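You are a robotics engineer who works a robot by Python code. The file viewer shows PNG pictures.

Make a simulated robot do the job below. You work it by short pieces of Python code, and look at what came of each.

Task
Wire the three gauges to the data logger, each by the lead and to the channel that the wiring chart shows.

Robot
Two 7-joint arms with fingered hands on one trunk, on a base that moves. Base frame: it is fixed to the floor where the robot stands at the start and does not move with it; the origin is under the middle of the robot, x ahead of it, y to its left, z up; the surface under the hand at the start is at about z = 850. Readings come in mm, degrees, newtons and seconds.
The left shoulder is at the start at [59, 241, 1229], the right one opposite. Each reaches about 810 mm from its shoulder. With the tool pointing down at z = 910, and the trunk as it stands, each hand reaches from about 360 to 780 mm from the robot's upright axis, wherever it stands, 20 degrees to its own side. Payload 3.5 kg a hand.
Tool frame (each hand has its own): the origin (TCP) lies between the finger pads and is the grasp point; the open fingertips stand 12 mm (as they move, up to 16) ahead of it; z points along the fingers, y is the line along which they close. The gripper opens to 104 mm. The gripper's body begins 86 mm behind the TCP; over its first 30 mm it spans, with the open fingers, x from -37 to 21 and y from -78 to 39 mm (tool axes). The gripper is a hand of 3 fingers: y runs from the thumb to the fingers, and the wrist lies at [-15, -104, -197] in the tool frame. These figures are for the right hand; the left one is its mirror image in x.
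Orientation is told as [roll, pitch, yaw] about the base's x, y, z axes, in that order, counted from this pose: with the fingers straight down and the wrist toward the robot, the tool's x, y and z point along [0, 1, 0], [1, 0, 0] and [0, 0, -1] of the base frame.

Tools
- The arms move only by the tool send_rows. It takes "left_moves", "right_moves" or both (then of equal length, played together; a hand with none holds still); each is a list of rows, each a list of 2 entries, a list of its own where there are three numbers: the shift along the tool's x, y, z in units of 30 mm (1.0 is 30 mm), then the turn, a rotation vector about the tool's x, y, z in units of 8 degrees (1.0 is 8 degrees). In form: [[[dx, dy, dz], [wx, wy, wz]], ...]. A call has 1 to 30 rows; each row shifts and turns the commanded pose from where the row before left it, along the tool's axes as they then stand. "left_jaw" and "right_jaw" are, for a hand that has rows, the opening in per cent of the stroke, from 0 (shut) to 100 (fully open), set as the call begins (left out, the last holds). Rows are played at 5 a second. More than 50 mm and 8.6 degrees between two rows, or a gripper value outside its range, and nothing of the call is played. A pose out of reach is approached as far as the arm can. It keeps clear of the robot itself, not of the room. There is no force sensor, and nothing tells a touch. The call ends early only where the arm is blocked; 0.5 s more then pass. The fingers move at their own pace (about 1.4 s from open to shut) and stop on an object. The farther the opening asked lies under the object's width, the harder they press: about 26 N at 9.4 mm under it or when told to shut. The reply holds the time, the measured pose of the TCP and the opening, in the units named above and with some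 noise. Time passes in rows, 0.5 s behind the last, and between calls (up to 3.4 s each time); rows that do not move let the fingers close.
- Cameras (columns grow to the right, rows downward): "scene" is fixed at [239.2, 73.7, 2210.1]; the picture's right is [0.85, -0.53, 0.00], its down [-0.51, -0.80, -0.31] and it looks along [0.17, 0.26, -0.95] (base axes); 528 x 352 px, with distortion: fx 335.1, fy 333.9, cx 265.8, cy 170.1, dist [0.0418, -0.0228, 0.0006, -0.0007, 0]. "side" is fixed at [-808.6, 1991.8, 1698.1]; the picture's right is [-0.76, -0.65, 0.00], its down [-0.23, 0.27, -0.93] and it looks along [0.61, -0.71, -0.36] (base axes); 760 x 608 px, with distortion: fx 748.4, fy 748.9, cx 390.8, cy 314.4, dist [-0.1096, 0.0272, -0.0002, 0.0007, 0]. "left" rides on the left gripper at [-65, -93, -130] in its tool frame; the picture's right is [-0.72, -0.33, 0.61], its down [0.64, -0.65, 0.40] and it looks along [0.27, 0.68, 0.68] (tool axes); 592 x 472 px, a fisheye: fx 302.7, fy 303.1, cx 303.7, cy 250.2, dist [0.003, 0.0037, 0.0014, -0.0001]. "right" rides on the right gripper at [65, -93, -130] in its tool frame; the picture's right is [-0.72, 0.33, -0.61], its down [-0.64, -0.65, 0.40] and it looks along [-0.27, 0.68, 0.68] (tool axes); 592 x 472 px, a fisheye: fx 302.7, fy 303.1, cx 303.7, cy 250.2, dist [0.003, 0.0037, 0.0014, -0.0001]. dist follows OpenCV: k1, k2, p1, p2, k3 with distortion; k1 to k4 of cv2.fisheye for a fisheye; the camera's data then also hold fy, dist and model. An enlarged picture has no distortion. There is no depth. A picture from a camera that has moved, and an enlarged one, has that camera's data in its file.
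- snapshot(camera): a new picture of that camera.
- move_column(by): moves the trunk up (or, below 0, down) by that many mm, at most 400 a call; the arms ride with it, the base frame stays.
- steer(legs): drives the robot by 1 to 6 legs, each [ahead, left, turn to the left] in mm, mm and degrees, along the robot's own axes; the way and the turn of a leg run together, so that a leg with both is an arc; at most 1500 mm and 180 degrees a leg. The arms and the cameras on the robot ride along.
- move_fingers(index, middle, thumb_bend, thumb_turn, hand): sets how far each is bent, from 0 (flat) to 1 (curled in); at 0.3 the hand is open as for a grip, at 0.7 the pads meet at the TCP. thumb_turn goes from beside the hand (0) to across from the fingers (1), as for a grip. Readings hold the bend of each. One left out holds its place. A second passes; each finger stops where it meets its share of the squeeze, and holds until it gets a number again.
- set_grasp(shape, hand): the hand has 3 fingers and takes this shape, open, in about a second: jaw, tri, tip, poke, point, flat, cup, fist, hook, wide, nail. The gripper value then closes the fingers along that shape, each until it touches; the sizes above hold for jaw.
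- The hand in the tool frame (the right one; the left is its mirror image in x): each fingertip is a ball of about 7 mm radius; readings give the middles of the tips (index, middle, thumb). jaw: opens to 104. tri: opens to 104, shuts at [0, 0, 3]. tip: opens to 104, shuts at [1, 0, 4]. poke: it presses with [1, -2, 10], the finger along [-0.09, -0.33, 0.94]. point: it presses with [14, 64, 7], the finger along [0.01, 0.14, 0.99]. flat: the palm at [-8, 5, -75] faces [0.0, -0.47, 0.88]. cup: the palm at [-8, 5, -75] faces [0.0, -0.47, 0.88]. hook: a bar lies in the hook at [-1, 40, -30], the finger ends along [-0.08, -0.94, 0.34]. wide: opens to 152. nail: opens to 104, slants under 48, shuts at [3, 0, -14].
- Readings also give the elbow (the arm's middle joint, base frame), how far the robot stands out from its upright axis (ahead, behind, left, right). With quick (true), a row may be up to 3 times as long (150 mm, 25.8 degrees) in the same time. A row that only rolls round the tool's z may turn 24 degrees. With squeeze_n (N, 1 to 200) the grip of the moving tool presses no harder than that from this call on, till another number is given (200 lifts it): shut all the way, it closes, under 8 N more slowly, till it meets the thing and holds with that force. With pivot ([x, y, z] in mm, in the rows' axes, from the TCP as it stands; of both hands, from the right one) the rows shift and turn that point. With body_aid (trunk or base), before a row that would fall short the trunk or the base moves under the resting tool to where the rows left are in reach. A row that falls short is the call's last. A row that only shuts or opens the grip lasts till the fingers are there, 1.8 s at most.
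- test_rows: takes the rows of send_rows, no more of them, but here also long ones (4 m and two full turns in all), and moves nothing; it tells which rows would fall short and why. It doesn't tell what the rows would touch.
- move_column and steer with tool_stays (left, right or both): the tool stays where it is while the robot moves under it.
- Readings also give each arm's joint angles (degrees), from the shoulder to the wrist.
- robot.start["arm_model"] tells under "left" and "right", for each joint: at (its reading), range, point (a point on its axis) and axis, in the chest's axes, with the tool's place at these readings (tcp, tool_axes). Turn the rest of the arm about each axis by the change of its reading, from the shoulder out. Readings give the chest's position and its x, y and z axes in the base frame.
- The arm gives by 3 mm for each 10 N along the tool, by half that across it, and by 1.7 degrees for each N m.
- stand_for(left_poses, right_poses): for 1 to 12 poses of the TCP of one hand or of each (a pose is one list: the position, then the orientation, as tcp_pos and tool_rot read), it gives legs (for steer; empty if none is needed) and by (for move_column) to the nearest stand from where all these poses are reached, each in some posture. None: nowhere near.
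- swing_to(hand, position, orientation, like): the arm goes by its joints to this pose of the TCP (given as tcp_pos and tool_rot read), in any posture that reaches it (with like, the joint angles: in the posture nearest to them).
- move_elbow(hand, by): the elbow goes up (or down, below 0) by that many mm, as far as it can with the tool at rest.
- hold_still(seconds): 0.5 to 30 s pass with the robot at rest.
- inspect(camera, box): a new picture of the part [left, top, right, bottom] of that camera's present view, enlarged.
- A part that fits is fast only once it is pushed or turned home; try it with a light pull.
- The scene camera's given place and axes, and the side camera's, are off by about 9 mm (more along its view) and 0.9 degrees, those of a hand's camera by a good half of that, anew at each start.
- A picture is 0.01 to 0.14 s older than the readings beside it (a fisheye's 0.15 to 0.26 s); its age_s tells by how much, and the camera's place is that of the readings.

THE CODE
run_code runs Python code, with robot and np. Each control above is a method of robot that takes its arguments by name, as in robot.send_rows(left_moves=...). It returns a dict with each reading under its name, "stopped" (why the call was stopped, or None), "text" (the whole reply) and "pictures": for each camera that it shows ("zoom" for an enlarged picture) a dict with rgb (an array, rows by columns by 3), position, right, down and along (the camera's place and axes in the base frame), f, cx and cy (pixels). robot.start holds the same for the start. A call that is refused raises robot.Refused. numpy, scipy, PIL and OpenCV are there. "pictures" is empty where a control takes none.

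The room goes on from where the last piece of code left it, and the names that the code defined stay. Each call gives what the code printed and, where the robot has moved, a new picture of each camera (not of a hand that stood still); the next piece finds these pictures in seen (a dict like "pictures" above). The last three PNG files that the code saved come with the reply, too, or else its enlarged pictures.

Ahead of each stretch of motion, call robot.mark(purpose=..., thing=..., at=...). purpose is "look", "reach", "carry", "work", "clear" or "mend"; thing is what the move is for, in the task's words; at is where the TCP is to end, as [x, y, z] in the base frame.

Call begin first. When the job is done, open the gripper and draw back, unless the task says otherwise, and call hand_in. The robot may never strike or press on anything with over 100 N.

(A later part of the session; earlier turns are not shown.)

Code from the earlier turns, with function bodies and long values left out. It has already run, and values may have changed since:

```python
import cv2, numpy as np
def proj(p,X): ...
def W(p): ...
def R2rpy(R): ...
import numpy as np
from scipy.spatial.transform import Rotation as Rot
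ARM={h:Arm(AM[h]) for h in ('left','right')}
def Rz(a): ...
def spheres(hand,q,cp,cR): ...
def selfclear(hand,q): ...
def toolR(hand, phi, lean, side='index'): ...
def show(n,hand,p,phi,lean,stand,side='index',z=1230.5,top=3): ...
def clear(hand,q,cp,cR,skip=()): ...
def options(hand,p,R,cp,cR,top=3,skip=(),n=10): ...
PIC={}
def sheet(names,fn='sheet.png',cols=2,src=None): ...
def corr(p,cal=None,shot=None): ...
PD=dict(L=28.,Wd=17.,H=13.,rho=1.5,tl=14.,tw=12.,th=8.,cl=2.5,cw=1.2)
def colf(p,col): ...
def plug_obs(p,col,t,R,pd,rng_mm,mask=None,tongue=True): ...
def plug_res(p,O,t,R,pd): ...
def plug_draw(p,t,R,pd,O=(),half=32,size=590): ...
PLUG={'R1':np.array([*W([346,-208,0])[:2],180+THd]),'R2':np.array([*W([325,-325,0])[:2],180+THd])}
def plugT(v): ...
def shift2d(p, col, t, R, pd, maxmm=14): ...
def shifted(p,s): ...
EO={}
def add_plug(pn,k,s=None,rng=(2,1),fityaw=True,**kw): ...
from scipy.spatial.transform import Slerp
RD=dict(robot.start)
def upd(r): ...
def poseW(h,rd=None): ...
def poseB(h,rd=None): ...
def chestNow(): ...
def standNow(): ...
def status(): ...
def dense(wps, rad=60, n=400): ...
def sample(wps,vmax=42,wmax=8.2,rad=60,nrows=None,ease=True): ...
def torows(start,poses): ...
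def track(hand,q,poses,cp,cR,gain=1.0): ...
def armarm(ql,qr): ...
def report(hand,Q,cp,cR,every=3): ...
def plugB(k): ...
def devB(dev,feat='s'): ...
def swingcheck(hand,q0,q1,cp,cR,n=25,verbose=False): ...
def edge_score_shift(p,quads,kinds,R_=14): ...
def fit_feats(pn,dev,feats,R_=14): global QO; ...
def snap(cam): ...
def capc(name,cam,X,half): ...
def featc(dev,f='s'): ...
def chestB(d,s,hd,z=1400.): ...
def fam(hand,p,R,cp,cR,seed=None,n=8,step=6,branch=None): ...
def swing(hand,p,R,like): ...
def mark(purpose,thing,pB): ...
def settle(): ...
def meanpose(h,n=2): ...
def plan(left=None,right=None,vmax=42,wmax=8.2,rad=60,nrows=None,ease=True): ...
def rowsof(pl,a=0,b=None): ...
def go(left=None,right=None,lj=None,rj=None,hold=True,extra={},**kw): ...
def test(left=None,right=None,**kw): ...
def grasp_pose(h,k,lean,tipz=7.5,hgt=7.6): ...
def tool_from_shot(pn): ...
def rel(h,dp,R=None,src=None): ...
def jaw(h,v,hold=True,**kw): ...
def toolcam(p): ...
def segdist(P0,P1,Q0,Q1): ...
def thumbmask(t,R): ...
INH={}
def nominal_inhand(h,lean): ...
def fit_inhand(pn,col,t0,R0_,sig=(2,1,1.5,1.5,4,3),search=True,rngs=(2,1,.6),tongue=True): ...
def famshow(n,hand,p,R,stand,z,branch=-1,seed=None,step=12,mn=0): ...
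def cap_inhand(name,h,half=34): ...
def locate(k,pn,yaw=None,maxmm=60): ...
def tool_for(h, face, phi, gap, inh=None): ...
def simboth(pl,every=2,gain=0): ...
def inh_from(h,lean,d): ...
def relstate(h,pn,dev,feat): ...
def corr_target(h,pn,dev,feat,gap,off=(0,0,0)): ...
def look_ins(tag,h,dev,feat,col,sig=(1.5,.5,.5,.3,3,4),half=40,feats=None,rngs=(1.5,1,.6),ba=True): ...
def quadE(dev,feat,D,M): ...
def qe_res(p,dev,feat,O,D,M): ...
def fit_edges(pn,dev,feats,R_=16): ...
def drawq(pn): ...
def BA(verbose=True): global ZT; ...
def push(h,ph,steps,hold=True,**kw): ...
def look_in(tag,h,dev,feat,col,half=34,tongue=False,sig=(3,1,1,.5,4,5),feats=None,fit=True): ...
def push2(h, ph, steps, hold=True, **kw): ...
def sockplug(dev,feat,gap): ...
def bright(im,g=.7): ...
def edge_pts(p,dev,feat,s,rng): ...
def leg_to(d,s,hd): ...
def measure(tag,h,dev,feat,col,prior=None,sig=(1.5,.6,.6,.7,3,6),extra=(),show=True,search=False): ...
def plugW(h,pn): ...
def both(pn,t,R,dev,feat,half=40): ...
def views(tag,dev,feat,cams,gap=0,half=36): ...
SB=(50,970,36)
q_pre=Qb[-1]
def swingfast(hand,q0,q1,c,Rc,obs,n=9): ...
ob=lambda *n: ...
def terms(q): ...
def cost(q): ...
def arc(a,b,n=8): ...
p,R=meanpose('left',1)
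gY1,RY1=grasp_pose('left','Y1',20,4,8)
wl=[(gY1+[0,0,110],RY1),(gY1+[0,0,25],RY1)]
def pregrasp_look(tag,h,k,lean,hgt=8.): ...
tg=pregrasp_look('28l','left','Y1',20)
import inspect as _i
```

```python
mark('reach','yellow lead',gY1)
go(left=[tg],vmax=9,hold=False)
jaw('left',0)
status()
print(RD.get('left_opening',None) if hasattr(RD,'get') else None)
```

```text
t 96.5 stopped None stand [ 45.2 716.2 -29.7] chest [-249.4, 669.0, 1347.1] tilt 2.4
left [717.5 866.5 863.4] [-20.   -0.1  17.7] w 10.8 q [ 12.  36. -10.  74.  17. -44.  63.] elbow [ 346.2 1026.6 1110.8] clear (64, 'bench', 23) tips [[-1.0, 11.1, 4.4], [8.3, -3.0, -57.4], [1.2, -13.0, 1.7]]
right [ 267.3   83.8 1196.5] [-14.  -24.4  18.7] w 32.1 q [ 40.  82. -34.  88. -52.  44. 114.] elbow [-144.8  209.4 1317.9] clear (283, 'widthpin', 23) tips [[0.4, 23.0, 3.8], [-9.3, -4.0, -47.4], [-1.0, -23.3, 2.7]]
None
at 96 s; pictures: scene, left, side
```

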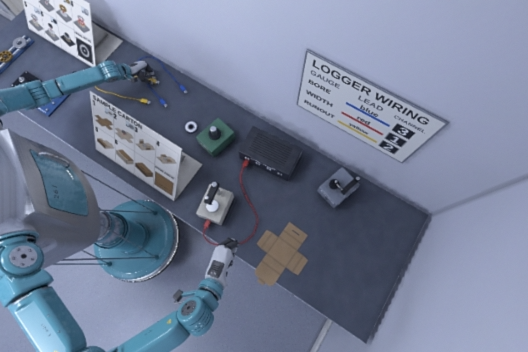

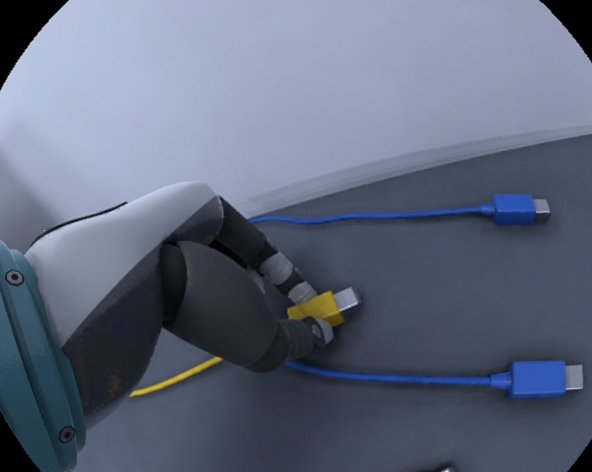

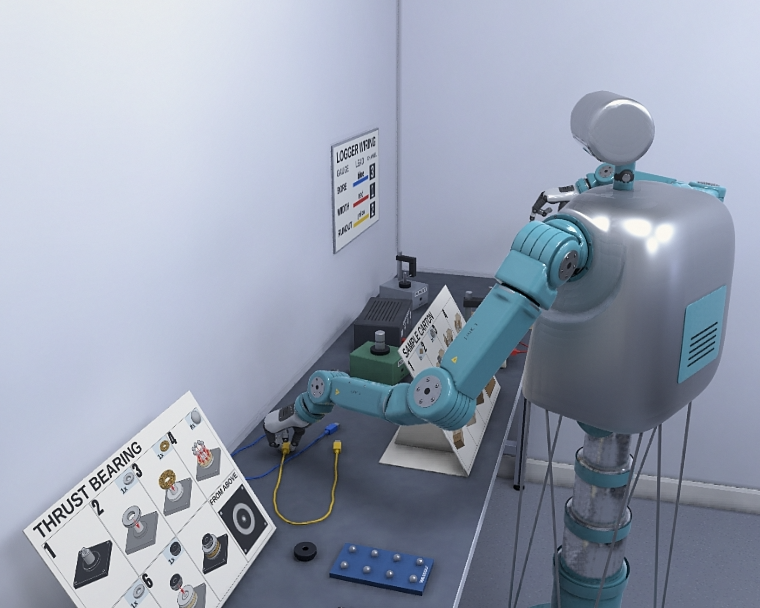

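```python
print(INH)
INH['left']=nominal_inhand('left',20)
pn=cap_inhand('y1a','left')
print(pn)
r=fit_inhand('y1a','yellow',*INH['left'])
print(r)
status()
```

```text
{'left': (array([-10.2,   1.8,   9.2]), array([[-1. , -0.2, -0.2],
       [-0.2,  1. ,  0.1],
       [ 0.2,  0.1, -1. ]])), 'right': (array([14.4, -1.1, 10.7]), array([[ 1. ,  0. ,  0.3],
       [ 0. , -1. ,  0. ],
       [ 0.3, -0. , -1. ]]))}
{'position': array([ 220.9, 1015.3, 1007.3]), 'right': array([ 0.4, -0.9, -0.3]), 'down': array([-0.8, -0.1, -0.6]), 'along': array([ 0.5,  0.5, -0.7]), 'f': 1408.2, 'cx': 146.4, 'cy': 19.9, 'age_s': 0.17, 'rgb': array([[[47, 52, 61],
        [48, 53, 62],
        [47, 53, 63],
        ...,
        [65, 71, 92],
        [66, 73, 93],
        [63, 71, 91]],

       [[48, 51, 61],
        [48, 53, 62],
        [48, 53, 63],
        ...,
        [65, 72, 92],
        [64, 72, 91],
        [64, 72, 92]],

       [[48, 51, 61],
        [48, 51, 61],
        [47, 51, 61],
        ...,
        [64, 71, 90],
        [65, 73, 91],
        [64, 71, 90]],

       ...,

       [[24, 25, 29],
        [24, 26, 30],
        [24, 26, 30],
        ...,
        [56, 64, 79],
        [56, 64, 79],
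        [57, 65, 81]],

       [[23, 26, 29],
        [24, 26, 30],
        [24, 26, 30],
        ...,
        [57, 65, 80],
        [58, 66, 82],
        [57, 65, 80]],

       [[23, 25, 28],
        [24, 26, 30],
        [24, 26, 31],
        ...,
        [58, 66, 82],
        [57, 65, 81],
        [59, 68, 83]]], shape=(592, 592, 3), dtype=uint8), 'cam': 'left'}
y1a delta(plug axes) xyz [-0.35 -1.63 -1.64] roll,pitch(down+),yaw [-0.55  2.6  -3.42] n 109 med 0.21 t [-12.87  -1.13  10.79]
(array([-12.9,  -1.1,  10.8]), array([[-0.9, -0.1, -0.4],
       [-0.1,  1. ,  0. ],
       [ 0.4,  0. , -0.9]]), array([[[73, 79, 90],
        [74, 79, 91],
        [71, 77, 89],
        ...,
        [66, 73, 91],
        [65, 73, 91],
        [65, 73, 92]],

       [[72, 79, 90],
        [74, 79, 90],
        [73, 79, 90],
        ...,
        [64, 72, 90],
        [65, 73, 91],
        [65, 73, 91]],

       [[72, 78, 90],
        [72, 78, 89],
        [71, 77, 89],
        ...,
        [64, 73, 90],
        [64, 73, 90],
        [65, 73, 91]],

       ...,

       [[24, 27, 31],
        [24, 26, 31],
        [25, 28, 32],
        ...,
        [56, 63, 79],
        [57, 63, 80],
        [58, 65, 81]],

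       [[24, 27, 31],
        [24, 27, 31],
        [25, 27, 31],
        ...,
        [57, 63, 79],
        [57, 63, 79],
        [56, 63, 79]],

       [[25, 27, 30],
        [24, 26, 30],
        [24, 27, 30],
        ...,
        [58, 64, 79],
        [58, 64, 80],
        [57, 63, 80]]], shape=(590, 590, 3), dtype=uint8))
t 96.5 stopped None stand [ 45.2 716.2 -29.7] chest [-249.4, 669.0, 1347.1] tilt 2.4
left [717.5 866.5 863.4] [-20.   -0.1  17.7] w 10.8 q [ 12.  36. -10.  74.  17. -44.  63.] elbow [ 346.2 1026.6 1110.8] clear (64, 'bench', 23) tips [[-1.0, 11.1, 4.4], [8.3, -3.0, -57.4], [1.2, -13.0, 1.7]]
right [ 267.3   83.8 1196.5] [-14.  -24.4  18.7] w 32.1 q [ 40.  82. -34.  88. -52.  44. 114.] elbow [-144.8  209.4 1317.9] clear (283, 'widthpin', 23) tips [[0.4, 23.0, 3.8], [-9.3, -4.0, -47.4], [-1.0, -23.3, 2.7]]
at 96 s; pictures: 357_zoom.png
```

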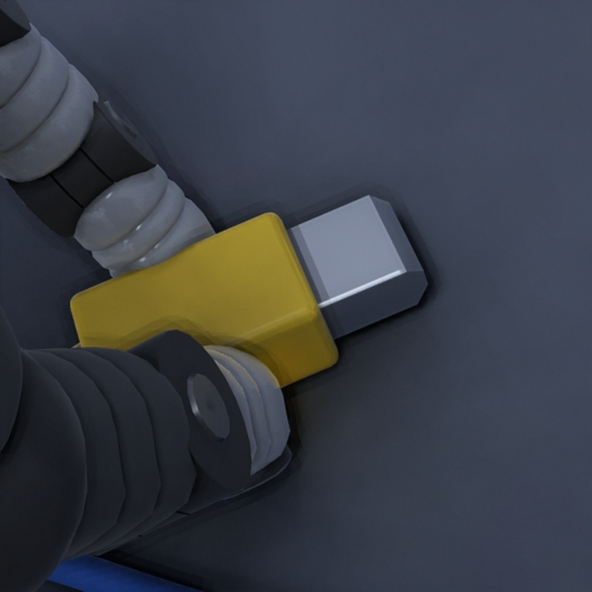

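```python
INH['left']=(r[0],r[1])
p0,R0=poseB('left')
print(p0)
Rh=toolR('left',-62,20)
wp=[(p0+np.array([-5,8,70]),R0),(np.array([640,950,1050.]),toolR('left',-67,20)),(np.array([545,1060,1125.]),Rh)]
pl=plan(left=wp,vmax=36)
simboth(pl)
print(SB if 'SB' in globals() else None, q_pre if 'q_pre' in globals() else None)
```

```text
[717.5 866.5 863.4]
left True
   left 0 [  6.  31.   0.  78.  14. -39.  78.] (61, 'bench', 23) self 166 elbow [ 313. 1022. 1090.]
   left 2 [  7.  40.  -4.  87.  19. -50.  70.] (73, 'sign', 16) self 196 elbow [ 333. 1053. 1116.]
   left 4 [  0.  49.   0. 101.  25. -61.  70.] (83, 'sign', 17) self 224 elbow [ 329. 1096. 1147.]
   left 6 [-13.  55.  13. 113.  30. -66.  74.] (100, 'sign', 24) self 242 elbow [ 307. 1136. 1176.]
   left 8 [-29.  54.  33. 123.  36. -71.  72.] (112, 'sign', 24) self 245 elbow [ 268. 1161. 1192.]
   left 10 [-39.  47.  51. 130.  42. -75.  66.] (142, 'sign', 24) self 231 elbow [ 219. 1169. 1191.]
   left 12 [-44.  41.  64. 134.  50. -79.  59.] (180, 'sign', 24) self 215 elbow [ 180. 1170. 1191.]
   left 13 [-45.  40.  67. 134.  51. -79.  58.] (187, 'sign', 24) self 213 elbow [ 174. 1169. 1191.]
armarm [385, 385, 385, 385, 385, 385, 385, 385, 385, 385, 385, 385, 385, 385]
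every row is in reach
left fingertips at the last pose, as now bent (base frame): [[137.0, 1173.0, 1186.0], [117.0, 1170.0, 1247.0], [116.0, 1160.0, 1187.0]]
(50, 970, 36) [  93.8   45.5 -127.7   67.6  -65.6   97.1   40.8]
at 96 s; pictures: scene, side
```

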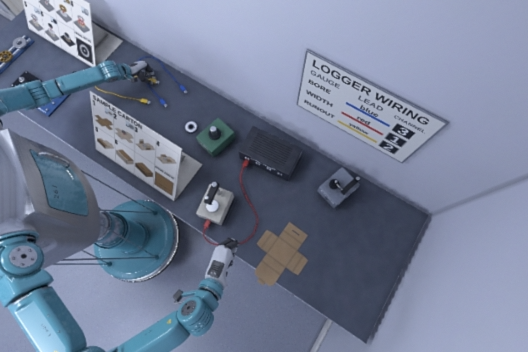

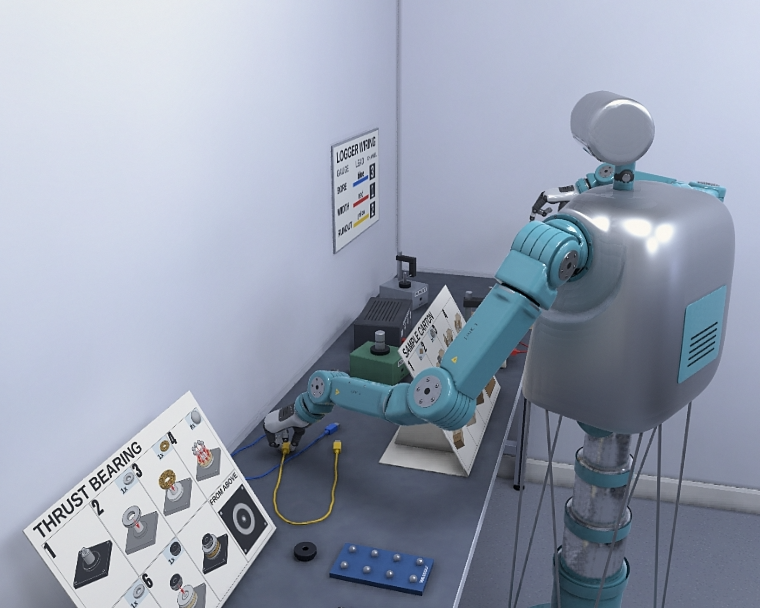

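```python
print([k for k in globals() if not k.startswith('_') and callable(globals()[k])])
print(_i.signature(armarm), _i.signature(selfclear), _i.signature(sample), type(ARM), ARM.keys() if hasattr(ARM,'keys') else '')
print(type(pl), pl.keys() if hasattr(pl,'keys') else len(pl))
print(arc((45,716,-29.7),SB))
print([a for a in dir(ARM['left']) if not a.startswith('_')])
```

```text
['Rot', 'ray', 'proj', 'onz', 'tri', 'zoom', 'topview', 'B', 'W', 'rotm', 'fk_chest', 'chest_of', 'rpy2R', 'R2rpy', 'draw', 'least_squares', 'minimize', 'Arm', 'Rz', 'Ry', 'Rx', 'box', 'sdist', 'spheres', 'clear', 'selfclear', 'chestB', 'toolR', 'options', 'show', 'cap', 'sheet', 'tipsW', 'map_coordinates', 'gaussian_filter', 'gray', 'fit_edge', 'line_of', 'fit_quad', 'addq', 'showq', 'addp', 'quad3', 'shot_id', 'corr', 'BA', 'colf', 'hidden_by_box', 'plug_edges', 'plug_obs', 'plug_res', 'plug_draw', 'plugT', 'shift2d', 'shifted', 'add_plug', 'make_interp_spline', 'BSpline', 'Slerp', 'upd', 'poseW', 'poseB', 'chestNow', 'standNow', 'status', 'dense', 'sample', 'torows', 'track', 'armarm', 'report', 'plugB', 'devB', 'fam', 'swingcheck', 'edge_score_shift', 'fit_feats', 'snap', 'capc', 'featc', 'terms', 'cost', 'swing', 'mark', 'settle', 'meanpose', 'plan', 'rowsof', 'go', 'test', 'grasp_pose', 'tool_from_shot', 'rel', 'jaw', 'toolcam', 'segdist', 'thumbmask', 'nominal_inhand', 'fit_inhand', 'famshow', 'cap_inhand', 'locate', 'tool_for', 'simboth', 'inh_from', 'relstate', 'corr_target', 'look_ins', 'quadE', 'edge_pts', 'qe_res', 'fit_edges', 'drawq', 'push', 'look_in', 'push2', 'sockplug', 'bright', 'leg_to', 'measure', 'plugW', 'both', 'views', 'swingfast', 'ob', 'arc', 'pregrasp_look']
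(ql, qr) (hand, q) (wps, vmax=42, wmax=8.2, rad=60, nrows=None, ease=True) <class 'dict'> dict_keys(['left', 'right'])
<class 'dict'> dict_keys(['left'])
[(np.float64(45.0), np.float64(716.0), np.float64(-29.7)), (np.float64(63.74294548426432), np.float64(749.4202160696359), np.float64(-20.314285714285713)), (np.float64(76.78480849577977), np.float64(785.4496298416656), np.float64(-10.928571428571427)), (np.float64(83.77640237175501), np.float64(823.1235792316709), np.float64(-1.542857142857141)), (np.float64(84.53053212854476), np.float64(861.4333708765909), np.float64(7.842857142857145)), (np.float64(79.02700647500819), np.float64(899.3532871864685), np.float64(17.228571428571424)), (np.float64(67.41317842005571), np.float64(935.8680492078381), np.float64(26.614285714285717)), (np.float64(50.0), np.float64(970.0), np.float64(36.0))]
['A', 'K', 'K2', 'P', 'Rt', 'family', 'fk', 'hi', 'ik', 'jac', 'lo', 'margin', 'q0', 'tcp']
at 96 s; pictures: none, as the robot has not moved
```

```python
print(RD.keys())
cp,cR=chestNow()
ql=np.array(RD['left_joints']) if 'left_joints' in RD else None
print(ql)
out=track('left',ql if ql is not None else np.array([12,36,-10,74,17,-44,63.]),pl['left'],cp,cR,gain=0)
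print(type(out),len(out))
print(out if len(out)<3 else out[-1])
```

```text
dict_keys(['stopped', 'text', 'time', 'left_tcp_pos', 'left_tool_rot', 'left_gripper_width', 'left_shape', 'left_bend', 'left_fingertips', 'left_joint angles', 'left_elbow', 'right_tcp_pos', 'right_tool_rot', 'right_gripper_width', 'right_shape', 'right_bend', 'right_fingertips', 'right_joint angles', 'right_elbow', 'trunk travel left (down, up)', 'robot x, y, heading', 'stands out', 'chest position', 'chest axes', 'pictures', 'arm_model', "left joints allow a turn about the tool's z of", "right joints allow a turn about the tool's z of"])
None
Traceback (most recent call last):
  File "code90", line 5, in <module>
    out=track('left',ql if ql is not None else np.array([12,36,-10,74,17,-44,63.]),pl['left'],cp,cR,gain=0)
  File "code19", line 57, in track
    for p,R in poses:
        ^^^
ValueError: too many values to unpack (expected 2)
at 96 s; pictures: none, as the robot has not moved
```

```python
print(RD['stands out'], RD['trunk travel left (down, up)'])
x=pl['left']; print(type(x),len(x),[type(a) for a in x], [np.shape(a) if not isinstance(a,(list,tuple)) else len(a) for a in x])
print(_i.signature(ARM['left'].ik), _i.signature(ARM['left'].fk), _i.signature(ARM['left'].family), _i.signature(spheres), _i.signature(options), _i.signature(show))
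import dis
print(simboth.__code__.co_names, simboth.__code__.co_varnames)
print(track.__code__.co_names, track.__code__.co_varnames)
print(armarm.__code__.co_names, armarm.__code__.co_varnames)
```

```text
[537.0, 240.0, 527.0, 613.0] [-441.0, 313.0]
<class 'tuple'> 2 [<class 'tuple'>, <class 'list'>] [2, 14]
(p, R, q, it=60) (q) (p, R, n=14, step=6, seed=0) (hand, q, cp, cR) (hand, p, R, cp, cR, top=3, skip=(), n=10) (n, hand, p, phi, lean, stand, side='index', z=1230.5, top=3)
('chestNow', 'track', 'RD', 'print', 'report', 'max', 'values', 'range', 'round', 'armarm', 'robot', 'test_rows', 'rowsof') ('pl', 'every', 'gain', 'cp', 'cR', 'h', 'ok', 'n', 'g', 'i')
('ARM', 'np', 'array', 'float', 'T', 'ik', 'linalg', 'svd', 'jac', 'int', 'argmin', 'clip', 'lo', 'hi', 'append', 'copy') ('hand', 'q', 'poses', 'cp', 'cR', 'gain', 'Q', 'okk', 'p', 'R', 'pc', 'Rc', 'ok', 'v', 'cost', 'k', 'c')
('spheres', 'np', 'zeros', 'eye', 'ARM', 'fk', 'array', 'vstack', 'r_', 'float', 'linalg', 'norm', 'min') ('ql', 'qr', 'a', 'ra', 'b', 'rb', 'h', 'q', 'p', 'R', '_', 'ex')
at 96 s; pictures: none, as the robot has not moved
```

```python
def qnow(h): return np.array(RD[h+'_joint angles'],float)
cp,cR=chestNow()
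Q,ok=track('left',qnow('left'),pl['left'][1],cp,cR,gain=0)
print(ok,Q[-1])
def simsteer(stands,z,ql,qr,stay={},n=6,verbose=True,z1=None):
    pts=[]
    for a,b in zip(stands[:-1],stands[1:]):
        pts+=arc(a,b,n)[(1 if pts else 0):]
    q={'left':np.array(ql,float),'right':np.array(qr,float)}
    for i,st in enumerate(pts):
        zz=z if z1 is None else z+(z1-z)*i/(len(pts)-1)
        c,Rc=chestB(st[0],st[1],st[2],zz)
        line=f'{np.round(st)} '
        for h in ('left','right'):
            okk=True
            if h in stay:
                Qh,okk=track(h,q[h],[stay[h]],c,Rc,gain=0); q[h]=np.array(Qh[-1])
            p=c+Rc@ARM[h].fk(q[h])[0]
            line+=f'| {h[0]} {"" if okk else "FAIL"} q{np.round(q[h]).astype(int).tolist()} tcp{np.round(p).astype(int).tolist()} {clear(h,q[h],c,Rc)} '
        line+=f'aa {armarm(q["left"],q["right"]):.0f}'
        if verbose: print(line)
    return q
hold=(np.array([545,1060,1125.]),Rh)
qq=simsteer([(45,716,-29.7),(40,843,3),SB],1347,Q[-1],qnow('right'),stay={'left':hold})
```

```text
True [-44.8  39.6  66.6 134.   51.  -79.2  57.8]
[ 45. 716. -30.] | l  q[-45, 40, 67, 133, 52, -79, 57] tcp[545, 1060, 1125] (187, 'sign', 24) | r  q[40, 82, -34, 88, -52, 44, 114] tcp[268, 80, 1193] (281, 'widthpin', 23) aa 385
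[ 50. 741. -23.] | l  q[-38, 52, 52, 135, 47, -79, 69] tcp[545, 1060, 1125] (187, 'sign', 24) | r  q[40, 82, -34, 88, -52, 44, 114] tcp[344, 134, 1193] (226, 'widthpin', 23) aa 385
[ 52. 767. -17.] | l  q[-29, 69, 33, 134, 44, -76, 84] tcp[545, 1060, 1125] (187, 'sign', 24) | r  q[40, 82, -34, 88, -52, 44, 114] tcp[413, 198, 1193] (192, 'widthpin', 23) aa 385
[ 51. 793. -10.] | l  q[-29, 111, 14, 131, 44, -53, 120] tcp[545, 1060, 1125] (187, 'sign', 24) | r  q[40, 82, -34, 88, -52, 44, 114] tcp[474, 268, 1193] (173, 'widthpin', 24) aa 385
[ 47. 818.  -4.] | l  q[-45, 129, 29, 125, 45, -49, 130] tcp[545, 1060, 1125] (187, 'sign', 24) | r  q[40, 82, -34, 88, -52, 44, 114] tcp[527, 345, 1193] (162, 'sign', 23) aa 385
[ 40. 843.   3.] | l  q[-53, 143, 37, 117, 49, -46, 132] tcp[545, 1060, 1125] (187, 'sign', 24) | r  q[40, 82, -34, 88, -52, 44, 114] tcp[571, 428, 1193] (135, 'sign', 24) aa 385
[ 48. 868.  10.] | l FAIL q[-66, 147, 56, 112, 51, -54, 123] tcp[544, 1062, 1126] (190, 'sign', 24) | r  q[40, 82, -34, 88, -52, 44, 114] tcp[623, 516, 1193] (119, 'sign', 24) aa 385
[ 53. 893.  16.] | l FAIL q[-66, 147, 58, 114, 49, -45, 121] tcp[520, 1091, 1143] (240, 'sign', 24) | r  q[40, 82, -34, 88, -52, 44, 114] tcp[665, 610, 1193] (132, 'sign', 24) aa 385
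[ 55. 919.  23.] | l FAIL q[-66, 147, 60, 117, 47, -38, 121] tcp[488, 1123, 1161] (288, 'thrust', 23) | r  q[40, 82, -34, 88, -52, 44, 114] tcp[695, 708, 1193] (124, 'wall', 23) aa 378
[ 54. 944.  29.] | l FAIL q[-66, 147, 61, 119, 45, -32, 118] tcp[449, 1155, 1176] (328, 'thrust', 23) | r  q[40, 82, -34, 88, -52, 44, 114] tcp[714, 809, 1193] (101, 'wall', 23) aa 351
[ 50. 970.  36.] | l FAIL q[-66, 147, 65, 120, 54, -26, 108] tcp[411, 1184, 1203] (372, 'thrust', 23) | r  q[40, 82, -34, 88, -52, 44, 114] tcp[722, 911, 1193] (90, 'wall', 23) aa 330
at 96 s; pictures: none, as the robot has not moved
```

```python
import time
print(ARM['left'].lo,ARM['left'].hi)
def rollR(hand,phi,lean,roll):
    R=toolR(hand,phi,lean)
    ax=np.array([np.cos(np.radians(phi)),np.sin(np.radians(phi)),0])
    return Rot.from_rotvec(np.radians(roll)*ax).as_matrix()@R
print(rollR('left',-62,20,20)[:,2], toolR('left',-62,20)[:,2])
qg=np.array([73,32,-126,39,-64,89,29.])
stands=[(45,716,-29.7),(40,843,3),SB]
pts=[]
for a,b in zip(stands[:-1],stands[1:]): pts+=arc(a,b,6)[(1 if pts else 0):]
CH=[chestB(*st,1347) for st in pts]
lo,hi=ARM['left'].lo,ARM['left'].hi
def evalhold(p,R):
    poses=[(p0+np.array([-5,8,70]),R0)]
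    sl=Slerp([0,1],Rot.from_matrix([R0,R]))
    for t in (0.25,0.5,0.75,1): poses.append((poses[0][0]*(1-t)+p*t,sl(t).as_matrix()))
    Q,ok=track('left',qnow('left'),poses,cp,cR,gain=0)
    if not ok: return None
    q=Q[-1]; mar=min(np.min(np.minimum(np.array(Q)-lo,hi-np.array(Q))),99); aa=999; cl=clear('left',q,cp,cR)[0]
    for c,Rc in CH[1:]:
        Q,ok=track('left',q,[(p,R)],c,Rc,gain=0)
        if not ok: return None
        q=Q[-1]; mar=min(mar,np.min(np.minimum(q-lo,hi-q)))
    cl=min(cl,clear('left',q,c,Rc)[0])
    aa=(armarm(q,qnow('right')),armarm(q,q_pre),armarm(q,qg))
    return mar,cl,aa,q,selfclear('left',q)
t0=time.time(); res=[]
for d in (540,600,660):
  for s in (1000,1060):
    for z in (980,1050,1120):
      for phi in (-70,-45):
        for roll in (0,25):
            e=evalhold(np.array([d,s,z],float),rollR('left',phi,20,roll))
            if e: res.append((d,s,z,phi,roll,e))
print(time.time()-t0,len(res))
for r_ in sorted(res,key=lambda r:-min(r[5][0]*5,r[5][1],min(r[5][2])))[:25]:
    print(r_[:5],round(r_[5][0]),r_[5][1],np.round(r_[5][2]),np.round(r_[5][3]),r_[5][4])
```

```text
[ -66.  -23. -147.    2. -164. -115. -172.] [170. 147. 147. 144. 164. 115. 172.]
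[ 0.4 -0.2 -0.9] [ 0.2 -0.3 -0.9]
3.670850992202759 19
(540, 1060, 980, -70, 25) 9 116 [244. 167. 131.] [ 23. -14. -55.  76. -24. -41.  57.] -45.45279188012816
(600, 1060, 1120, -70, 25) 6 144 [148.  90.  92.] [ 52. -17. -64.  75.  -3. -58.  66.] 26.828325879761493
(540, 1060, 980, -70, 0) 4 132 [237. 155. 129.] [ 44. -16. -61.  66.  12. -61.  57.] 7.552198804310251
(600, 1060, 1050, -70, 25) 4 116 [171. 112.  82.] [ 42. -19. -60.  67. -13. -47.  62.] -1.9241168914724653
(540, 1000, 1050, -70, 25) 4 75 [179.  95.  79.] [ 30. -19. -65.  81. -23. -57.  63.] -38.762551343108385
(540, 1060, 1050, -70, 0) 4 150 [205. 141. 116.] [ 52. -14. -63.  75.  18. -71.  61.] 28.975334293600298
(540, 1060, 1050, -70, 25) 4 126 [209. 142. 119.] [ 32. -11. -61.  87. -16. -56.  59.] -15.1133406152532
(540, 1060, 1050, -45, 0) 2 126 [197. 128.  83.] [ 51. -21. -67.  72.   2. -84.  87.] 16.45209043570864
(540, 1000, 980, -70, 25) 1 58 [218. 114.  87.] [ 21. -22. -58.  70. -34. -42.  63.] -65.01289616247715
(540, 1000, 1050, -70, 0) 1 100 [172.  93.  63.] [ 52. -22. -67.  69.  15. -71.  66.] 17.065645795748935
(540, 1000, 980, -70, 0) 0 72 [208. 118.  87.] [ 44. -23. -66.  60.   8. -61.  64.] -3.468797326796789
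(540, 1060, 980, -45, 0) 0 103 [217. 115. 102.] [ 40. -23. -62.  63.  -9. -73.  84.] -12.221428591752272
(540, 1060, 980, -45, 25) 0 65 [250. 116. 131.] [ 29. -23. -68.  63. -45. -66.  93.] -47.858462389218914
(540, 1060, 1050, -45, 25) 0 69 [209. 128.  91.] [ 32. -23. -66.  75. -39. -75.  83.] -37.46952667361796
(540, 1060, 1120, -70, 25) 0 153 [187. 124. 115.] [ 45. -10. -65.  94.  -6. -68.  64.] 19.75758373410332
(600, 1000, 1050, -70, 25) 0 58 [135.  63.  34.] [ 54. -23. -81.  60.  -9. -51.  86.] 16.64695841266945
(600, 1000, 1120, -70, 25) 0 100 [107.  45.  37.] [ 58. -23. -74.  68.  -3. -60.  78.] 26.479842968270503
(600, 1060, 980, -70, 25) 0 115 [211. 132.  98.] [ 35. -23. -53.  53. -26. -33.  64.] -24.306846287500946
(600, 1060, 1050, -70, 0) 0 138 [170. 113.  83.] [ 65. -23. -68.  48.  30. -57.  60.] 38.82962156391943
at 96 s; pictures: none, as the robot has not moved
```

```python
for nm,p,R in [('a',(545,1060,1125),toolR('left',-62,20)),('b',(560,1060,1060),rollR('left',-70,20,25)),('c',(560,1080,1030),toolR('left',-70,20))]:
    famshow(nm,'left',np.array(p,float),R,SB,1347,branch=-1,step=15,mn=0)
```

```text
a (50, 970, 36) 1347 10
    [ 54. -21. -55.  78.  12. -85.  64.] el [ 196. 1214. 1189.] (187, 'sign', 24) self 28
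    [ 67. -14. -69.  78.  28. -80.  78.] el [ 210. 1259. 1231.] (187, 'sign', 24) self 56
    [ 81. -11. -85.  78.  42. -72.  91.] el [ 220. 1284. 1289.] (187, 'sign', 24) self 74
    [ 103.  -14. -109.   78.   62.  -54.  107.] el [ 226. 1274. 1385.] (187, 'sign', 24) self 68
    [ 116.  -20. -124.   78.   75.  -39.  114.] el [ 223. 1237. 1439.] (187, 'sign', 24) self 45
b (50, 970, 36) 1347 11
    [ 48.  -9. -74.  82.  -8. -57.  76.] el [ 155. 1252. 1144.] (122, 'sign', 24) self 28
    [ 63.  -7. -90.  82.  -1. -59.  94.] el [ 184. 1285. 1197.] (122, 'sign', 24) self 60
    [  77.   -9. -106.   82.    7.  -58.  113.] el [ 210. 1292. 1260.] (122, 'sign', 24) self 74
    [  85.  -11. -114.   82.   10.  -57.  122.] el [ 220. 1285. 1292.] (122, 'sign', 24) self 74
    [  98.  -19. -129.   82.   17.  -53.  142.] el [ 235. 1252. 1351.] (122, 'sign', 24) self 64
c (50, 970, 36) 1347 11
    [ 54. -14. -63.  66.  21. -64.  58.] el [ 183. 1240. 1175.] (159, 'thrustb', 23) self 33
    [ 66. -10. -81.  66.  34. -58.  72.] el [ 199. 1273. 1217.] (159, 'thrustb', 23) self 59
    [ 79. -10. -99.  66.  47. -49.  85.] el [ 215. 1285. 1270.] (159, 'thrustb', 23) self 72
    [  91.  -14. -117.   66.   58.  -38.   97.] el [ 228. 1274. 1324.] (159, 'thrustb', 23) self 71
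    [ 102.  -22. -135.   66.   68.  -26.  109.] el [ 236. 1240. 1369.] (159, 'thrustb', 23) self 58
at 96 s; pictures: none, as the robot has not moved
```

```python
gp,gR=grasp_pose('right','Y2',20,4,8)
print(gp,R2rpy(gR) if False else '')
loR,hiR=ARM['right'].lo,ARM['right'].hi
c,Rc=chestB(*SB,1345)
F=fam('right',gp,gR,c,Rc,seed=qg,step=6)
print(type(F),len(F),F[0] if len(F) else None)
```

```text
[612.3 833.7 862. ] 
<class 'list'> 68 [  68.8   28.5 -125.3   31.4  -62.9   89.4   25.3]
at 96 s; pictures: none, as the robot has not moved
```

```python
def bestfam(h,p,R,st,z,seed,branch=None,step=8):
    c,Rc=chestB(*st,z)
    F=fam(h,p,R,c,Rc,seed=seed,step=step,branch=branch)
    out=[]
    for q in F:
        q=np.array(q); mar=np.min(np.minimum(q-ARM[h].lo,ARM[h].hi-q))
        out.append((clear(h,q,c,Rc),mar,selfclear(h,q),q))
    return out
t0=time.time()
for lean in (20,10):
  gp,gR=grasp_pose('right','Y2',lean,4,8)
  for st in [(55,970,36),(55,1000,28),(55,940,28),(55,1000,20),(55,1060,20),(55,1060,36),(55,900,36)]:
    for z in (1345,1300):
        o=bestfam('right',gp,gR,st,z,qg,branch=1)
        o=[x for x in o if x[2]>15]
        if not o: print(lean,st,z,'none'); continue
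        b=max(o,key=lambda x:min(x[0][0],x[1]*4))
        print(lean,st,z,len(o),b[0],round(b[1]),round(b[2]),np.round(b[3]))
print(time.time()-t0)
```

```text
20 (55, 970, 36) 1345 48 (60, 'sign', 7) 19 115 [ 70.   2. 128.  35.  45.  84.  -2.]
20 (55, 970, 36) 1300 35 (64, 'bench', 23) 17 102 [ 78.  -6. 120.  55.  52.  82. -13.]
20 (55, 1000, 28) 1345 none
20 (55, 1000, 28) 1300 37 (64, 'bench', 23) 16 100 [ 77.  -7. 120.  43.  47.  85.  -9.]
20 (55, 940, 28) 1345 none
20 (55, 940, 28) 1300 42 (20, 'sign', 7) 9 105 [ 77.  -3. 138.  27.  31.  91.   6.]
20 (55, 1000, 20) 1345 none
20 (55, 1000, 20) 1300 none
20 (55, 1060, 20) 1345 none
20 (55, 1060, 20) 1300 48 (52, 'sign', 7) 18 110 [ 76.  -2. 129.  28.  34.  88.  -5.]
20 (55, 1060, 36) 1345 46 (64, 'bench', 23) 19 203 [  72.   43. -128.   48.  -66.   83.   25.]
20 (55, 1060, 36) 1300 38 (64, 'bench', 23) 17 225 [  83.   51. -130.   63.  -70.   85.   32.]
20 (55, 900, 36) 1345 none
20 (55, 900, 36) 1300 35 (45, 'sign', 6) 17 162 [  80.   26. -130.   41.  -57.   92.   35.]
10 (55, 970, 36) 1345 46 (66, 'sign', 6) 19 182 [  72.   35. -128.   40.  -56.   84.   19.]
10 (55, 970, 36) 1300 36 (69, 'bench', 23) 18 104 [ 76.  -5. 112.  58.  65.  87. -26.]
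10 (55, 1000, 28) 1345 none
10 (55, 1000, 28) 1300 37 (67, 'sign', 7) 19 112 [ 81.  -3. 128.  46.  46.  84. -17.]
10 (55, 940, 28) 1345 none
10 (55, 940, 28) 1300 38 (35, 'sign', 6) 14 151 [  80.   21. -133.   35.  -51.   91.   20.]
10 (55, 1000, 20) 1345 none
10 (55, 1000, 20) 1300 none
10 (55, 1060, 20) 1345 none
10 (55, 1060, 20) 1300 49 (46, 'sign', 7) 12 121 [ 79.   2. 135.  29.  34.  88. -13.]
10 (55, 1060, 36) 1345 45 (69, 'bench', 23) 22 214 [  71.   48. -125.   48.  -63.   81.   15.]
10 (55, 1060, 36) 1300 38 (69, 'bench', 23) 20 234 [  82.   56. -127.   63.  -67.   84.   22.]
10 (55, 900, 36) 1345 47 (24, 'sign', 6) 10 132 [  68.   18. -137.   15.  -42.   92.   14.]
10 (55, 900, 36) 1300 34 (58, 'sign', 6) 20 179 [  81.   32. -127.   47.  -55.   88.   29.]
7.09322190284729
at 96 s; pictures: none, as the robot has not moved
```

```python
def step_sc(h,q,p,R,c,Rc,mins=30):
    Q,ok=track(h,q,[(p,R)],c,Rc,gain=0); q=np.array(Q[-1])
    A=ARM[h]; pc=Rc.T@(p-c); Rr=Rc.T@R
    for it in range(25):
        s0=selfclear(h,q)
        if s0>=mins: break
        v=np.linalg.svd(A.jac(q))[2][-1]
        cand=[]
        for sg in (1,-1):
            r=A.ik(pc,Rr,np.clip(q+sg*4*v,A.lo,A.hi))
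            qq=np.array(r[0]) if isinstance(r,tuple) else np.array(r)
            cand.append((selfclear(h,qq),qq))
        s1,q1=max(cand,key=lambda x:x[0])
        if s1<=s0+0.2: break
        q=q1
    e=np.linalg.norm(A.fk(q)[0]-pc)
    return q,e<1.0
print(ARM['left'].ik(cR.T@(p0-cp),cR.T@R0,qnow('left')), np.shape(ARM['left'].jac(qnow('left'))))
def evalhold(p,R,verbose=False):
    poses=[(p0+np.array([-5,8,70]),R0)]
    sl=Slerp([0,1],Rot.from_matrix([R0,R]))
    for t in (0.25,0.5,0.75,1): poses.append((poses[0][0]*(1-t)+p*t,sl(t).as_matrix()))
    Q,ok=track('left',qnow('left'),poses,cp,cR,gain=0)
    if not ok: return None
    q=np.array(Q[-1]); mar=np.min(np.minimum(np.array(Q)-lo,hi-np.array(Q))); cl=clear('left',q,cp,cR)[0]; sc=999
    for c,Rc in CH[1:]:
        q,ok=step_sc('left',q,p,R,c,Rc)
        if verbose: print(ok,np.round(q),round(selfclear('left',q)),clear('left',q,c,Rc))
        if not ok: return None
        mar=min(mar,np.min(np.minimum(q-lo,hi-q))); sc=min(sc,selfclear('left',q))
    cl=min(cl,clear('left',q,c,Rc)[0])
    aa=(armarm(q,qnow('right')),armarm(q,q_pre),armarm(q,qg))
    return mar,cl,aa,q,sc
t0=time.time(); res=[]
for d in (500,550,600):
  for s in (1070,1110):
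    for z in (1000,1050,1100):
      for phi in (-80,-65):
        for roll in (0,25):
            e=evalhold(np.array([d,s,z],float),rollR('left',phi,20,roll))
            if e: res.append((d,s,z,phi,roll,e))
print(time.time()-t0,len(res))
for r_ in sorted(res,key=lambda r:-min(r[5][0]*6,r[5][1],min(r[5][2])))[:25]:
    print(r_[:5],round(r_[5][0]),r_[5][1],np.round(r_[5][2]),np.round(r_[5][3]),round(r_[5][4]))
```

```text
Traceback (most recent call last):
  File "code97", line 18, in <module>
    print(ARM['left'].ik(cR.T@(p0-cp),cR.T@R0,qnow('left')), np.shape(ARM['left'].jac(qnow('left'))))
                                                             ~~~~~~~~^^^^^^^^^^^^^^^^^^^^^^^^^^^^^^^
ValueError: setting an array element with a sequence. The requested array has an inhomogeneous shape after 1 dimensions. The detected shape was (3,) + inhomogeneous part.
at 96 s; pictures: none, as the robot has not moved
```

```python
jj=ARM['left'].jac(qnow('left')); print([np.shape(a) for a in jj])
JI=[i for i,a in enumerate(jj) if np.shape(a)==(6,7)][0]
print(ARM['left'].ik(cR.T@(p0-cp),cR.T@R0,qnow('left')))
def step_sc(h,q,p,R,c,Rc,mins=30):
    Q,ok=track(h,q,[(p,R)],c,Rc,gain=0); q=np.array(Q[-1])
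    A=ARM[h]; pc=Rc.T@(p-c); Rr=Rc.T@R
    for it in range(25):
        s0=selfclear(h,q)
        if s0>=mins: break
        v=np.linalg.svd(A.jac(q)[JI])[2][-1]
        cand=[]
        for sg in (1,-1):
            r=A.ik(pc,Rr,np.clip(q+sg*4*v,A.lo,A.hi))
            qq=np.array(r[0]) if isinstance(r,tuple) else np.array(r)
            cand.append((selfclear(h,qq),qq))
        s1,q1=max(cand,key=lambda x:x[0])
        if s1<=s0+0.2: break
        q=q1
    e=np.linalg.norm(A.fk(q)[0]-pc)
    return q,e<1.0
def evalhold(p,R,verbose=False):
    poses=[(p0+np.array([-5,8,70]),R0)]
    sl=Slerp([0,1],Rot.from_matrix([R0,R]))
    for t in (0.25,0.5,0.75,1): poses.append((poses[0][0]*(1-t)+p*t,sl(t).as_matrix()))
    Q,ok=track('left',qnow('left'),poses,cp,cR,gain=0)
    if not ok: return None
    q=np.array(Q[-1]); mar=np.min(np.minimum(np.array(Q)-lo,hi-np.array(Q))); cl=clear('left',q,cp,cR)[0]; sc=999
    if verbose: print(np.round(q))
    for c,Rc in CH[1:]:
        q,ok=step_sc('left',q,p,R,c,Rc)
        if verbose: print(ok,np.round(q),round(selfclear('left',q)),clear('left',q,c,Rc))
        if not ok: return None
        mar=min(mar,np.min(np.minimum(q-lo,hi-q))); sc=min(sc,selfclear('left',q))
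    cl=min(cl,clear('left',q,c,Rc)[0])
    aa=(armarm(q,qnow('right')),armarm(q,q_pre),armarm(q,qg))
    return mar,cl,aa,q,sc
t0=time.time(); res=[]
for d in (500,550,600):
  for s in (1070,1110):
    for z in (1000,1050,1100):
      for phi in (-80,-65):
        for roll in (0,25):
            e=evalhold(np.array([d,s,z],float),rollR('left',phi,20,roll))
            if e: res.append((d,s,z,phi,roll,e))
print(time.time()-t0,len(res))
for r_ in sorted(res,key=lambda r:-min(r[5][0]*6,r[5][1],min(r[5][2])))[:25]:
    print(r_[:5],round(r_[5][0]),r_[5][1],np.round(r_[5][2]),np.round(r_[5][3]),round(r_[5][4]))
```

```text
[(3,), (3, 3), (6, 7)]
(array([ 12.3,  36.4, -10.2,  74.1,  16.9, -43.7,  63.2]), True)
7.44376277923584 51
(600, 1110, 1000, -65, 25) 12 135 [233. 156. 137.] [ 52. -11. -79.  61. -12. -45.  89.] 31
(550, 1070, 1000, -65, 25) 12 114 [233. 162. 129.] [ 50.  -7. -86.  76. -14. -57.  95.] 31
(600, 1070, 1000, -80, 25) 11 132 [202. 140.  97.] [ 52. -11. -78.  59.  -0. -31.  73.] 31
(600, 1110, 1050, -65, 25) 11 155 [209. 154. 130.] [ 52. -10. -72.  70.  -8. -51.  78.] 33
(550, 1110, 1000, -65, 25) 9 154 [258. 189. 160.] [ 44.  -3. -76.  79. -15. -53.  84.] 34
(600, 1070, 1050, -65, 25) 8 115 [179. 121.  93.] [ 56. -15. -80.  67.  -7. -54.  88.] 33
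(600, 1070, 1100, -65, 25) 7 132 [162. 106.  95.] [ 54. -16. -70.  73.  -6. -60.  76.] 30
(600, 1110, 1100, -65, 25) 7 168 [194. 141. 133.] [ 51. -12. -63.  75.  -6. -57.  68.] 32
(600, 1070, 1000, -65, 25) 7 113 [206. 126. 102.] [ 57. -16. -90.  58.  -9. -48. 100.] 31
(550, 1070, 1050, -65, 0) 7 153 [208. 148. 115.] [ 54. -14. -65.  72.  18. -71.  67.] 34
(550, 1070, 1000, -65, 0) 7 137 [229. 152. 130.] [ 53. -13. -71.  66.  18. -63.  71.] 32
(550, 1070, 1050, -65, 25) 7 120 [210. 147. 121.] [ 50.  -7. -79.  83. -11. -63.  85.] 35
(600, 1110, 1000, -80, 25) 6 129 [229. 174. 131.] [ 49.  -8. -68.  60.   6. -29.  57.] 33
(500, 1070, 1000, -65, 25) 5 127 [267. 188. 163.] [ 41.  -1. -82.  90. -20. -63.  88.] 33
(550, 1070, 1000, -80, 25) 5 151 [229. 158. 124.] [ 43.  -4. -73.  77.  -4. -39.  67.] 32
(600, 1070, 1050, -80, 25) 4 149 [175. 117.  87.] [ 51. -11. -69.  67.   5. -39.  60.] 32
(550, 1110, 1050, -65, 25) 3 158 [236. 177. 153.] [ 43.  -4. -69.  86. -12. -59.  74.] 31
(550, 1070, 1100, -65, 25) 3 137 [194. 133. 112.] [ 50.  -9. -72.  89.  -8. -68.  76.] 33
(500, 1110, 1000, -65, 25) 3 164 [289. 219. 190.] [ 33.   2. -70.  93. -20. -56.  75.] 32
(600, 1110, 1000, -65, 0) 2 111 [204. 139. 132.] [ 57. -21. -61.  44.  21. -52.  57.] 32
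(550, 1110, 1100, -80, 25) 2 207 [217. 158. 152.] [ 42.  -4. -55.  91.   9. -54.  43.] 33
(550, 1110, 1000, -65, 0) 1 156 [247. 177. 162.] [ 50. -10. -63.  69.  17. -63.  62.] 32
(500, 1070, 1000, -80, 0) 1 166 [254. 180. 153.] [ 45.  -6. -64.  82.  23. -65.  50.] 31
(500, 1070, 1100, -80, 25) 1 191 [226. 157. 148.] [ 38.  -1. -62. 104.   2. -61.  51.] 32
(600, 1110, 1100, -80, 25) 1 179 [189. 136. 129.] [ 50.  -9. -56.  75.  13. -46.  43.] 36
at 96 s; pictures: none, as the robot has not moved
```

```python
t0=time.time(); res=[]
for d in (570,600,630):
  for s in (1070,1095):
    for z in (1020,1050):
      for phi in (-75,-62):
        for roll in (30,45):
            e=evalhold(np.array([d,s,z],float),rollR('left',phi,20,roll))
            if e: res.append((d,s,z,phi,roll,e))
print(time.time()-t0,len(res))
for r_ in sorted(res,key=lambda r:-min(r[5][0]*8,r[5][1],min(r[5][2])))[:25]:
    print(r_[:5],round(r_[5][0]),r_[5][1],np.round(r_[5][2]),np.round(r_[5][3]),round(r_[5][4]))
evalhold(np.array([600,1090,1040.]),rollR('left',-70,20,40),True)
```

```text
7.8798534870147705 47
(570, 1095, 1020, -75, 45) 21 155 [231. 167. 129.] [ 43.  -2. -79.  73. -48. -35. 104.] 31
(570, 1095, 1050, -75, 45) 18 157 [218. 156. 127.] [ 41.  -2. -74.  79. -40. -35.  91.] 31
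(570, 1095, 1050, -62, 45) 16 121 [218. 158. 131.] [ 48.  -7. -87.  76. -40. -58. 104.] 30
(570, 1095, 1020, -62, 45) 15 121 [231. 167. 133.] [ 51.  -8. -95.  70. -40. -60. 114.] 30
(600, 1095, 1020, -75, 45) 16 154 [214. 155. 115.] [ 49.  -7. -84.  62. -49. -34. 113.] 31
(570, 1095, 1020, -62, 30) 14 128 [228. 160. 133.] [ 50.  -8. -83.  74. -20. -57.  95.] 32
(600, 1095, 1050, -75, 45) 17 155 [200. 142. 113.] [ 47.  -6. -77.  69. -41. -33.  99.] 31
(570, 1070, 1020, -75, 45) 18 130 [215. 147. 109.] [ 46.  -5. -86.  71. -46. -40. 108.] 30
(570, 1070, 1050, -75, 45) 19 132 [201. 135. 107.] [ 44.  -4. -80.  77. -41. -40.  97.] 30
(600, 1095, 1020, -75, 30) 13 145 [210. 153. 115.] [ 50.  -8. -74.  65. -12. -35.  79.] 30
(570, 1070, 1050, -62, 30) 12 105 [198. 137. 110.] [ 53. -11. -84.  77. -17. -62.  94.] 32
(570, 1070, 1050, -62, 45) 12 96 [202. 138. 111.] [ 53. -11. -95.  73. -35. -64. 110.] 30
(570, 1070, 1020, -62, 30) 12 103 [212. 145. 113.] [ 53. -11. -89.  72. -19. -60. 100.] 30
(630, 1095, 1050, -75, 45) 12 142 [185. 130. 102.] [ 52. -11. -81.  57. -44. -31. 110.] 31
(600, 1070, 1020, -75, 30) 12 133 [193. 133.  93.] [ 52. -11. -80.  64. -14. -38.  86.] 31
(600, 1070, 1020, -75, 45) 13 130 [197. 134.  93.] [ 52. -10. -91.  61. -46. -39. 118.] 30
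(600, 1095, 1050, -62, 45) 11 121 [200. 142. 117.] [ 55. -12. -92.  65. -36. -56. 111.] 31
(600, 1070, 1050, -75, 45) 14 130 [182. 123.  90.] [ 50.  -9. -83.  67. -41. -38. 105.] 31
(600, 1070, 1050, -75, 30) 11 134 [177. 119.  89.] [ 52. -10. -75.  69. -10. -41.  78.] 33
(570, 1095, 1050, -62, 30) 11 130 [215. 156. 131.] [ 50.  -8. -79.  79. -18. -60.  89.] 30
(600, 1095, 1050, -62, 30) 11 128 [198. 142. 117.] [ 53. -12. -79.  68. -16. -55.  91.] 32
(570, 1070, 1020, -75, 30) 11 135 [209. 144. 108.] [ 47.  -6. -78.  75. -15. -42.  81.] 32
(600, 1095, 1020, -62, 30) 10 128 [212. 139. 120.] [ 55. -13. -86.  63. -17. -52. 100.] 30
(570, 1070, 1020, -62, 45) 10 96 [216. 146. 113.] [  55.  -13. -103.   67.  -34.  -64.  119.] 30
(630, 1095, 1020, -75, 45) 9 127 [199. 144. 104.] [ 56. -14. -92.  49. -49. -33. 128.] 31
[-46.  25.  41. 116. -20. -15.  82.]
True [-37.  31.  29. 118. -21. -22.  79.] 176 (137, 'sign', 24)
True [-25.  34.  15. 118. -22. -28.  77.] 184 (137, 'sign', 24)
True [-12.  35.   1. 116. -23. -33.  73.] 180 (137, 'sign', 24)
True [  1.  31. -13. 111. -24. -36.  70.] 163 (137, 'sign', 24)
True [ 12.  24. -23. 105. -25. -37.  66.] 133 (137, 'sign', 24)
True [ 18.  17. -30. 100. -26. -37.  63.] 99 (137, 'sign', 24)
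True [ 22.   9. -37.  94. -29. -36.  62.] 56 (137, 'sign', 24)
True [ 27.   3. -46.  87. -32. -36.  67.] 30 (137, 'sign', 24)
True [ 38.  -1. -64.  78. -34. -40.  83.] 34 (137, 'sign', 24)
True [ 50.  -9. -81.  68. -33. -42.  99.] 30 (137, 'sign', 24)
at 96 s; pictures: none, as the robot has not moved
```

```python
HP=np.array([580,1088,1045.]); HR=rollR('left',-75,20,45)
wp=[(p0+np.array([-4,6,60]),rollR('left',-73,20,6)),(np.array([655,965,1005.]),rollR('left',-74,20,26)),(HP,HR)]
pl=plan(left=wp,vmax=30)
simboth(pl,every=3)
mark('carry','yellow lead',HP)
go(left=wp,vmax=30)
status()
```

```text
left True
   left 0 [  6.  30.   1.  78.  13. -38.  79.] (59, 'bench', 23) self 165 elbow [ 311. 1021. 1088.]
   left 3 [  1.  41.  -3.  94.  10. -48.  71.] (63, 'sign', 17) self 200 elbow [ 316. 1069. 1117.]
   left 6 [-21.  43.  12. 111.  -2. -43.  76.] (59, 'sign', 24) self 212 elbow [ 250. 1123. 1138.]
   left 9 [-40.  34.  29. 118. -13. -26.  78.] (77, 'sign', 24) self 185 elbow [ 162. 1137. 1149.]
   left 12 [-46.  20.  42. 115. -21.  -5.  78.] (141, 'sign', 24) self 141 elbow [  94. 1112. 1146.]
   left 13 [-46.  19.  44. 115. -21.  -2.  78.] (149, 'sign', 24) self 136 elbow [  88. 1108. 1145.]
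armarm [385, 385, 385, 385, 385, 385, 385, 385, 385, 385, 385, 385, 385, 385]
every row is in reach
left fingertips at the last pose, as now bent (base frame): [[158.0, 1223.0, 1124.0], [107.0, 1221.0, 1162.0], [138.0, 1224.0, 1110.0]]
t 100.2 stopped None stand [ 45.2 716.2 -29.7] chest [-249.4, 669.0, 1347.1] tilt 2.4
left [ 653.3 1042.6 1120. ] [  6.  -40.7 -20.8] w 10.3 q [-58.  50.  50. 116.  15. -10.  48.] elbow [ 196.2 1196.2 1245.9] clear (146, 'sign', 24) tips [[-0.8, 12.1, 4.2], [8.4, -2.4, -58.2], [-1.9, -12.5, 1.7]]
right [ 266.9   82.1 1196. ] [-14.  -24.4  18.7] w 32.1 q [ 40.  82. -34.  88. -52.  45. 114.] elbow [-147.8  209.4 1314.6] clear (283, 'widthpin', 23) tips [[0.4, 23.0, 3.8], [-9.3, -4.0, -47.4], [-1.0, -23.3, 2.7]]
at 100 s; pictures: scene, left, side
```

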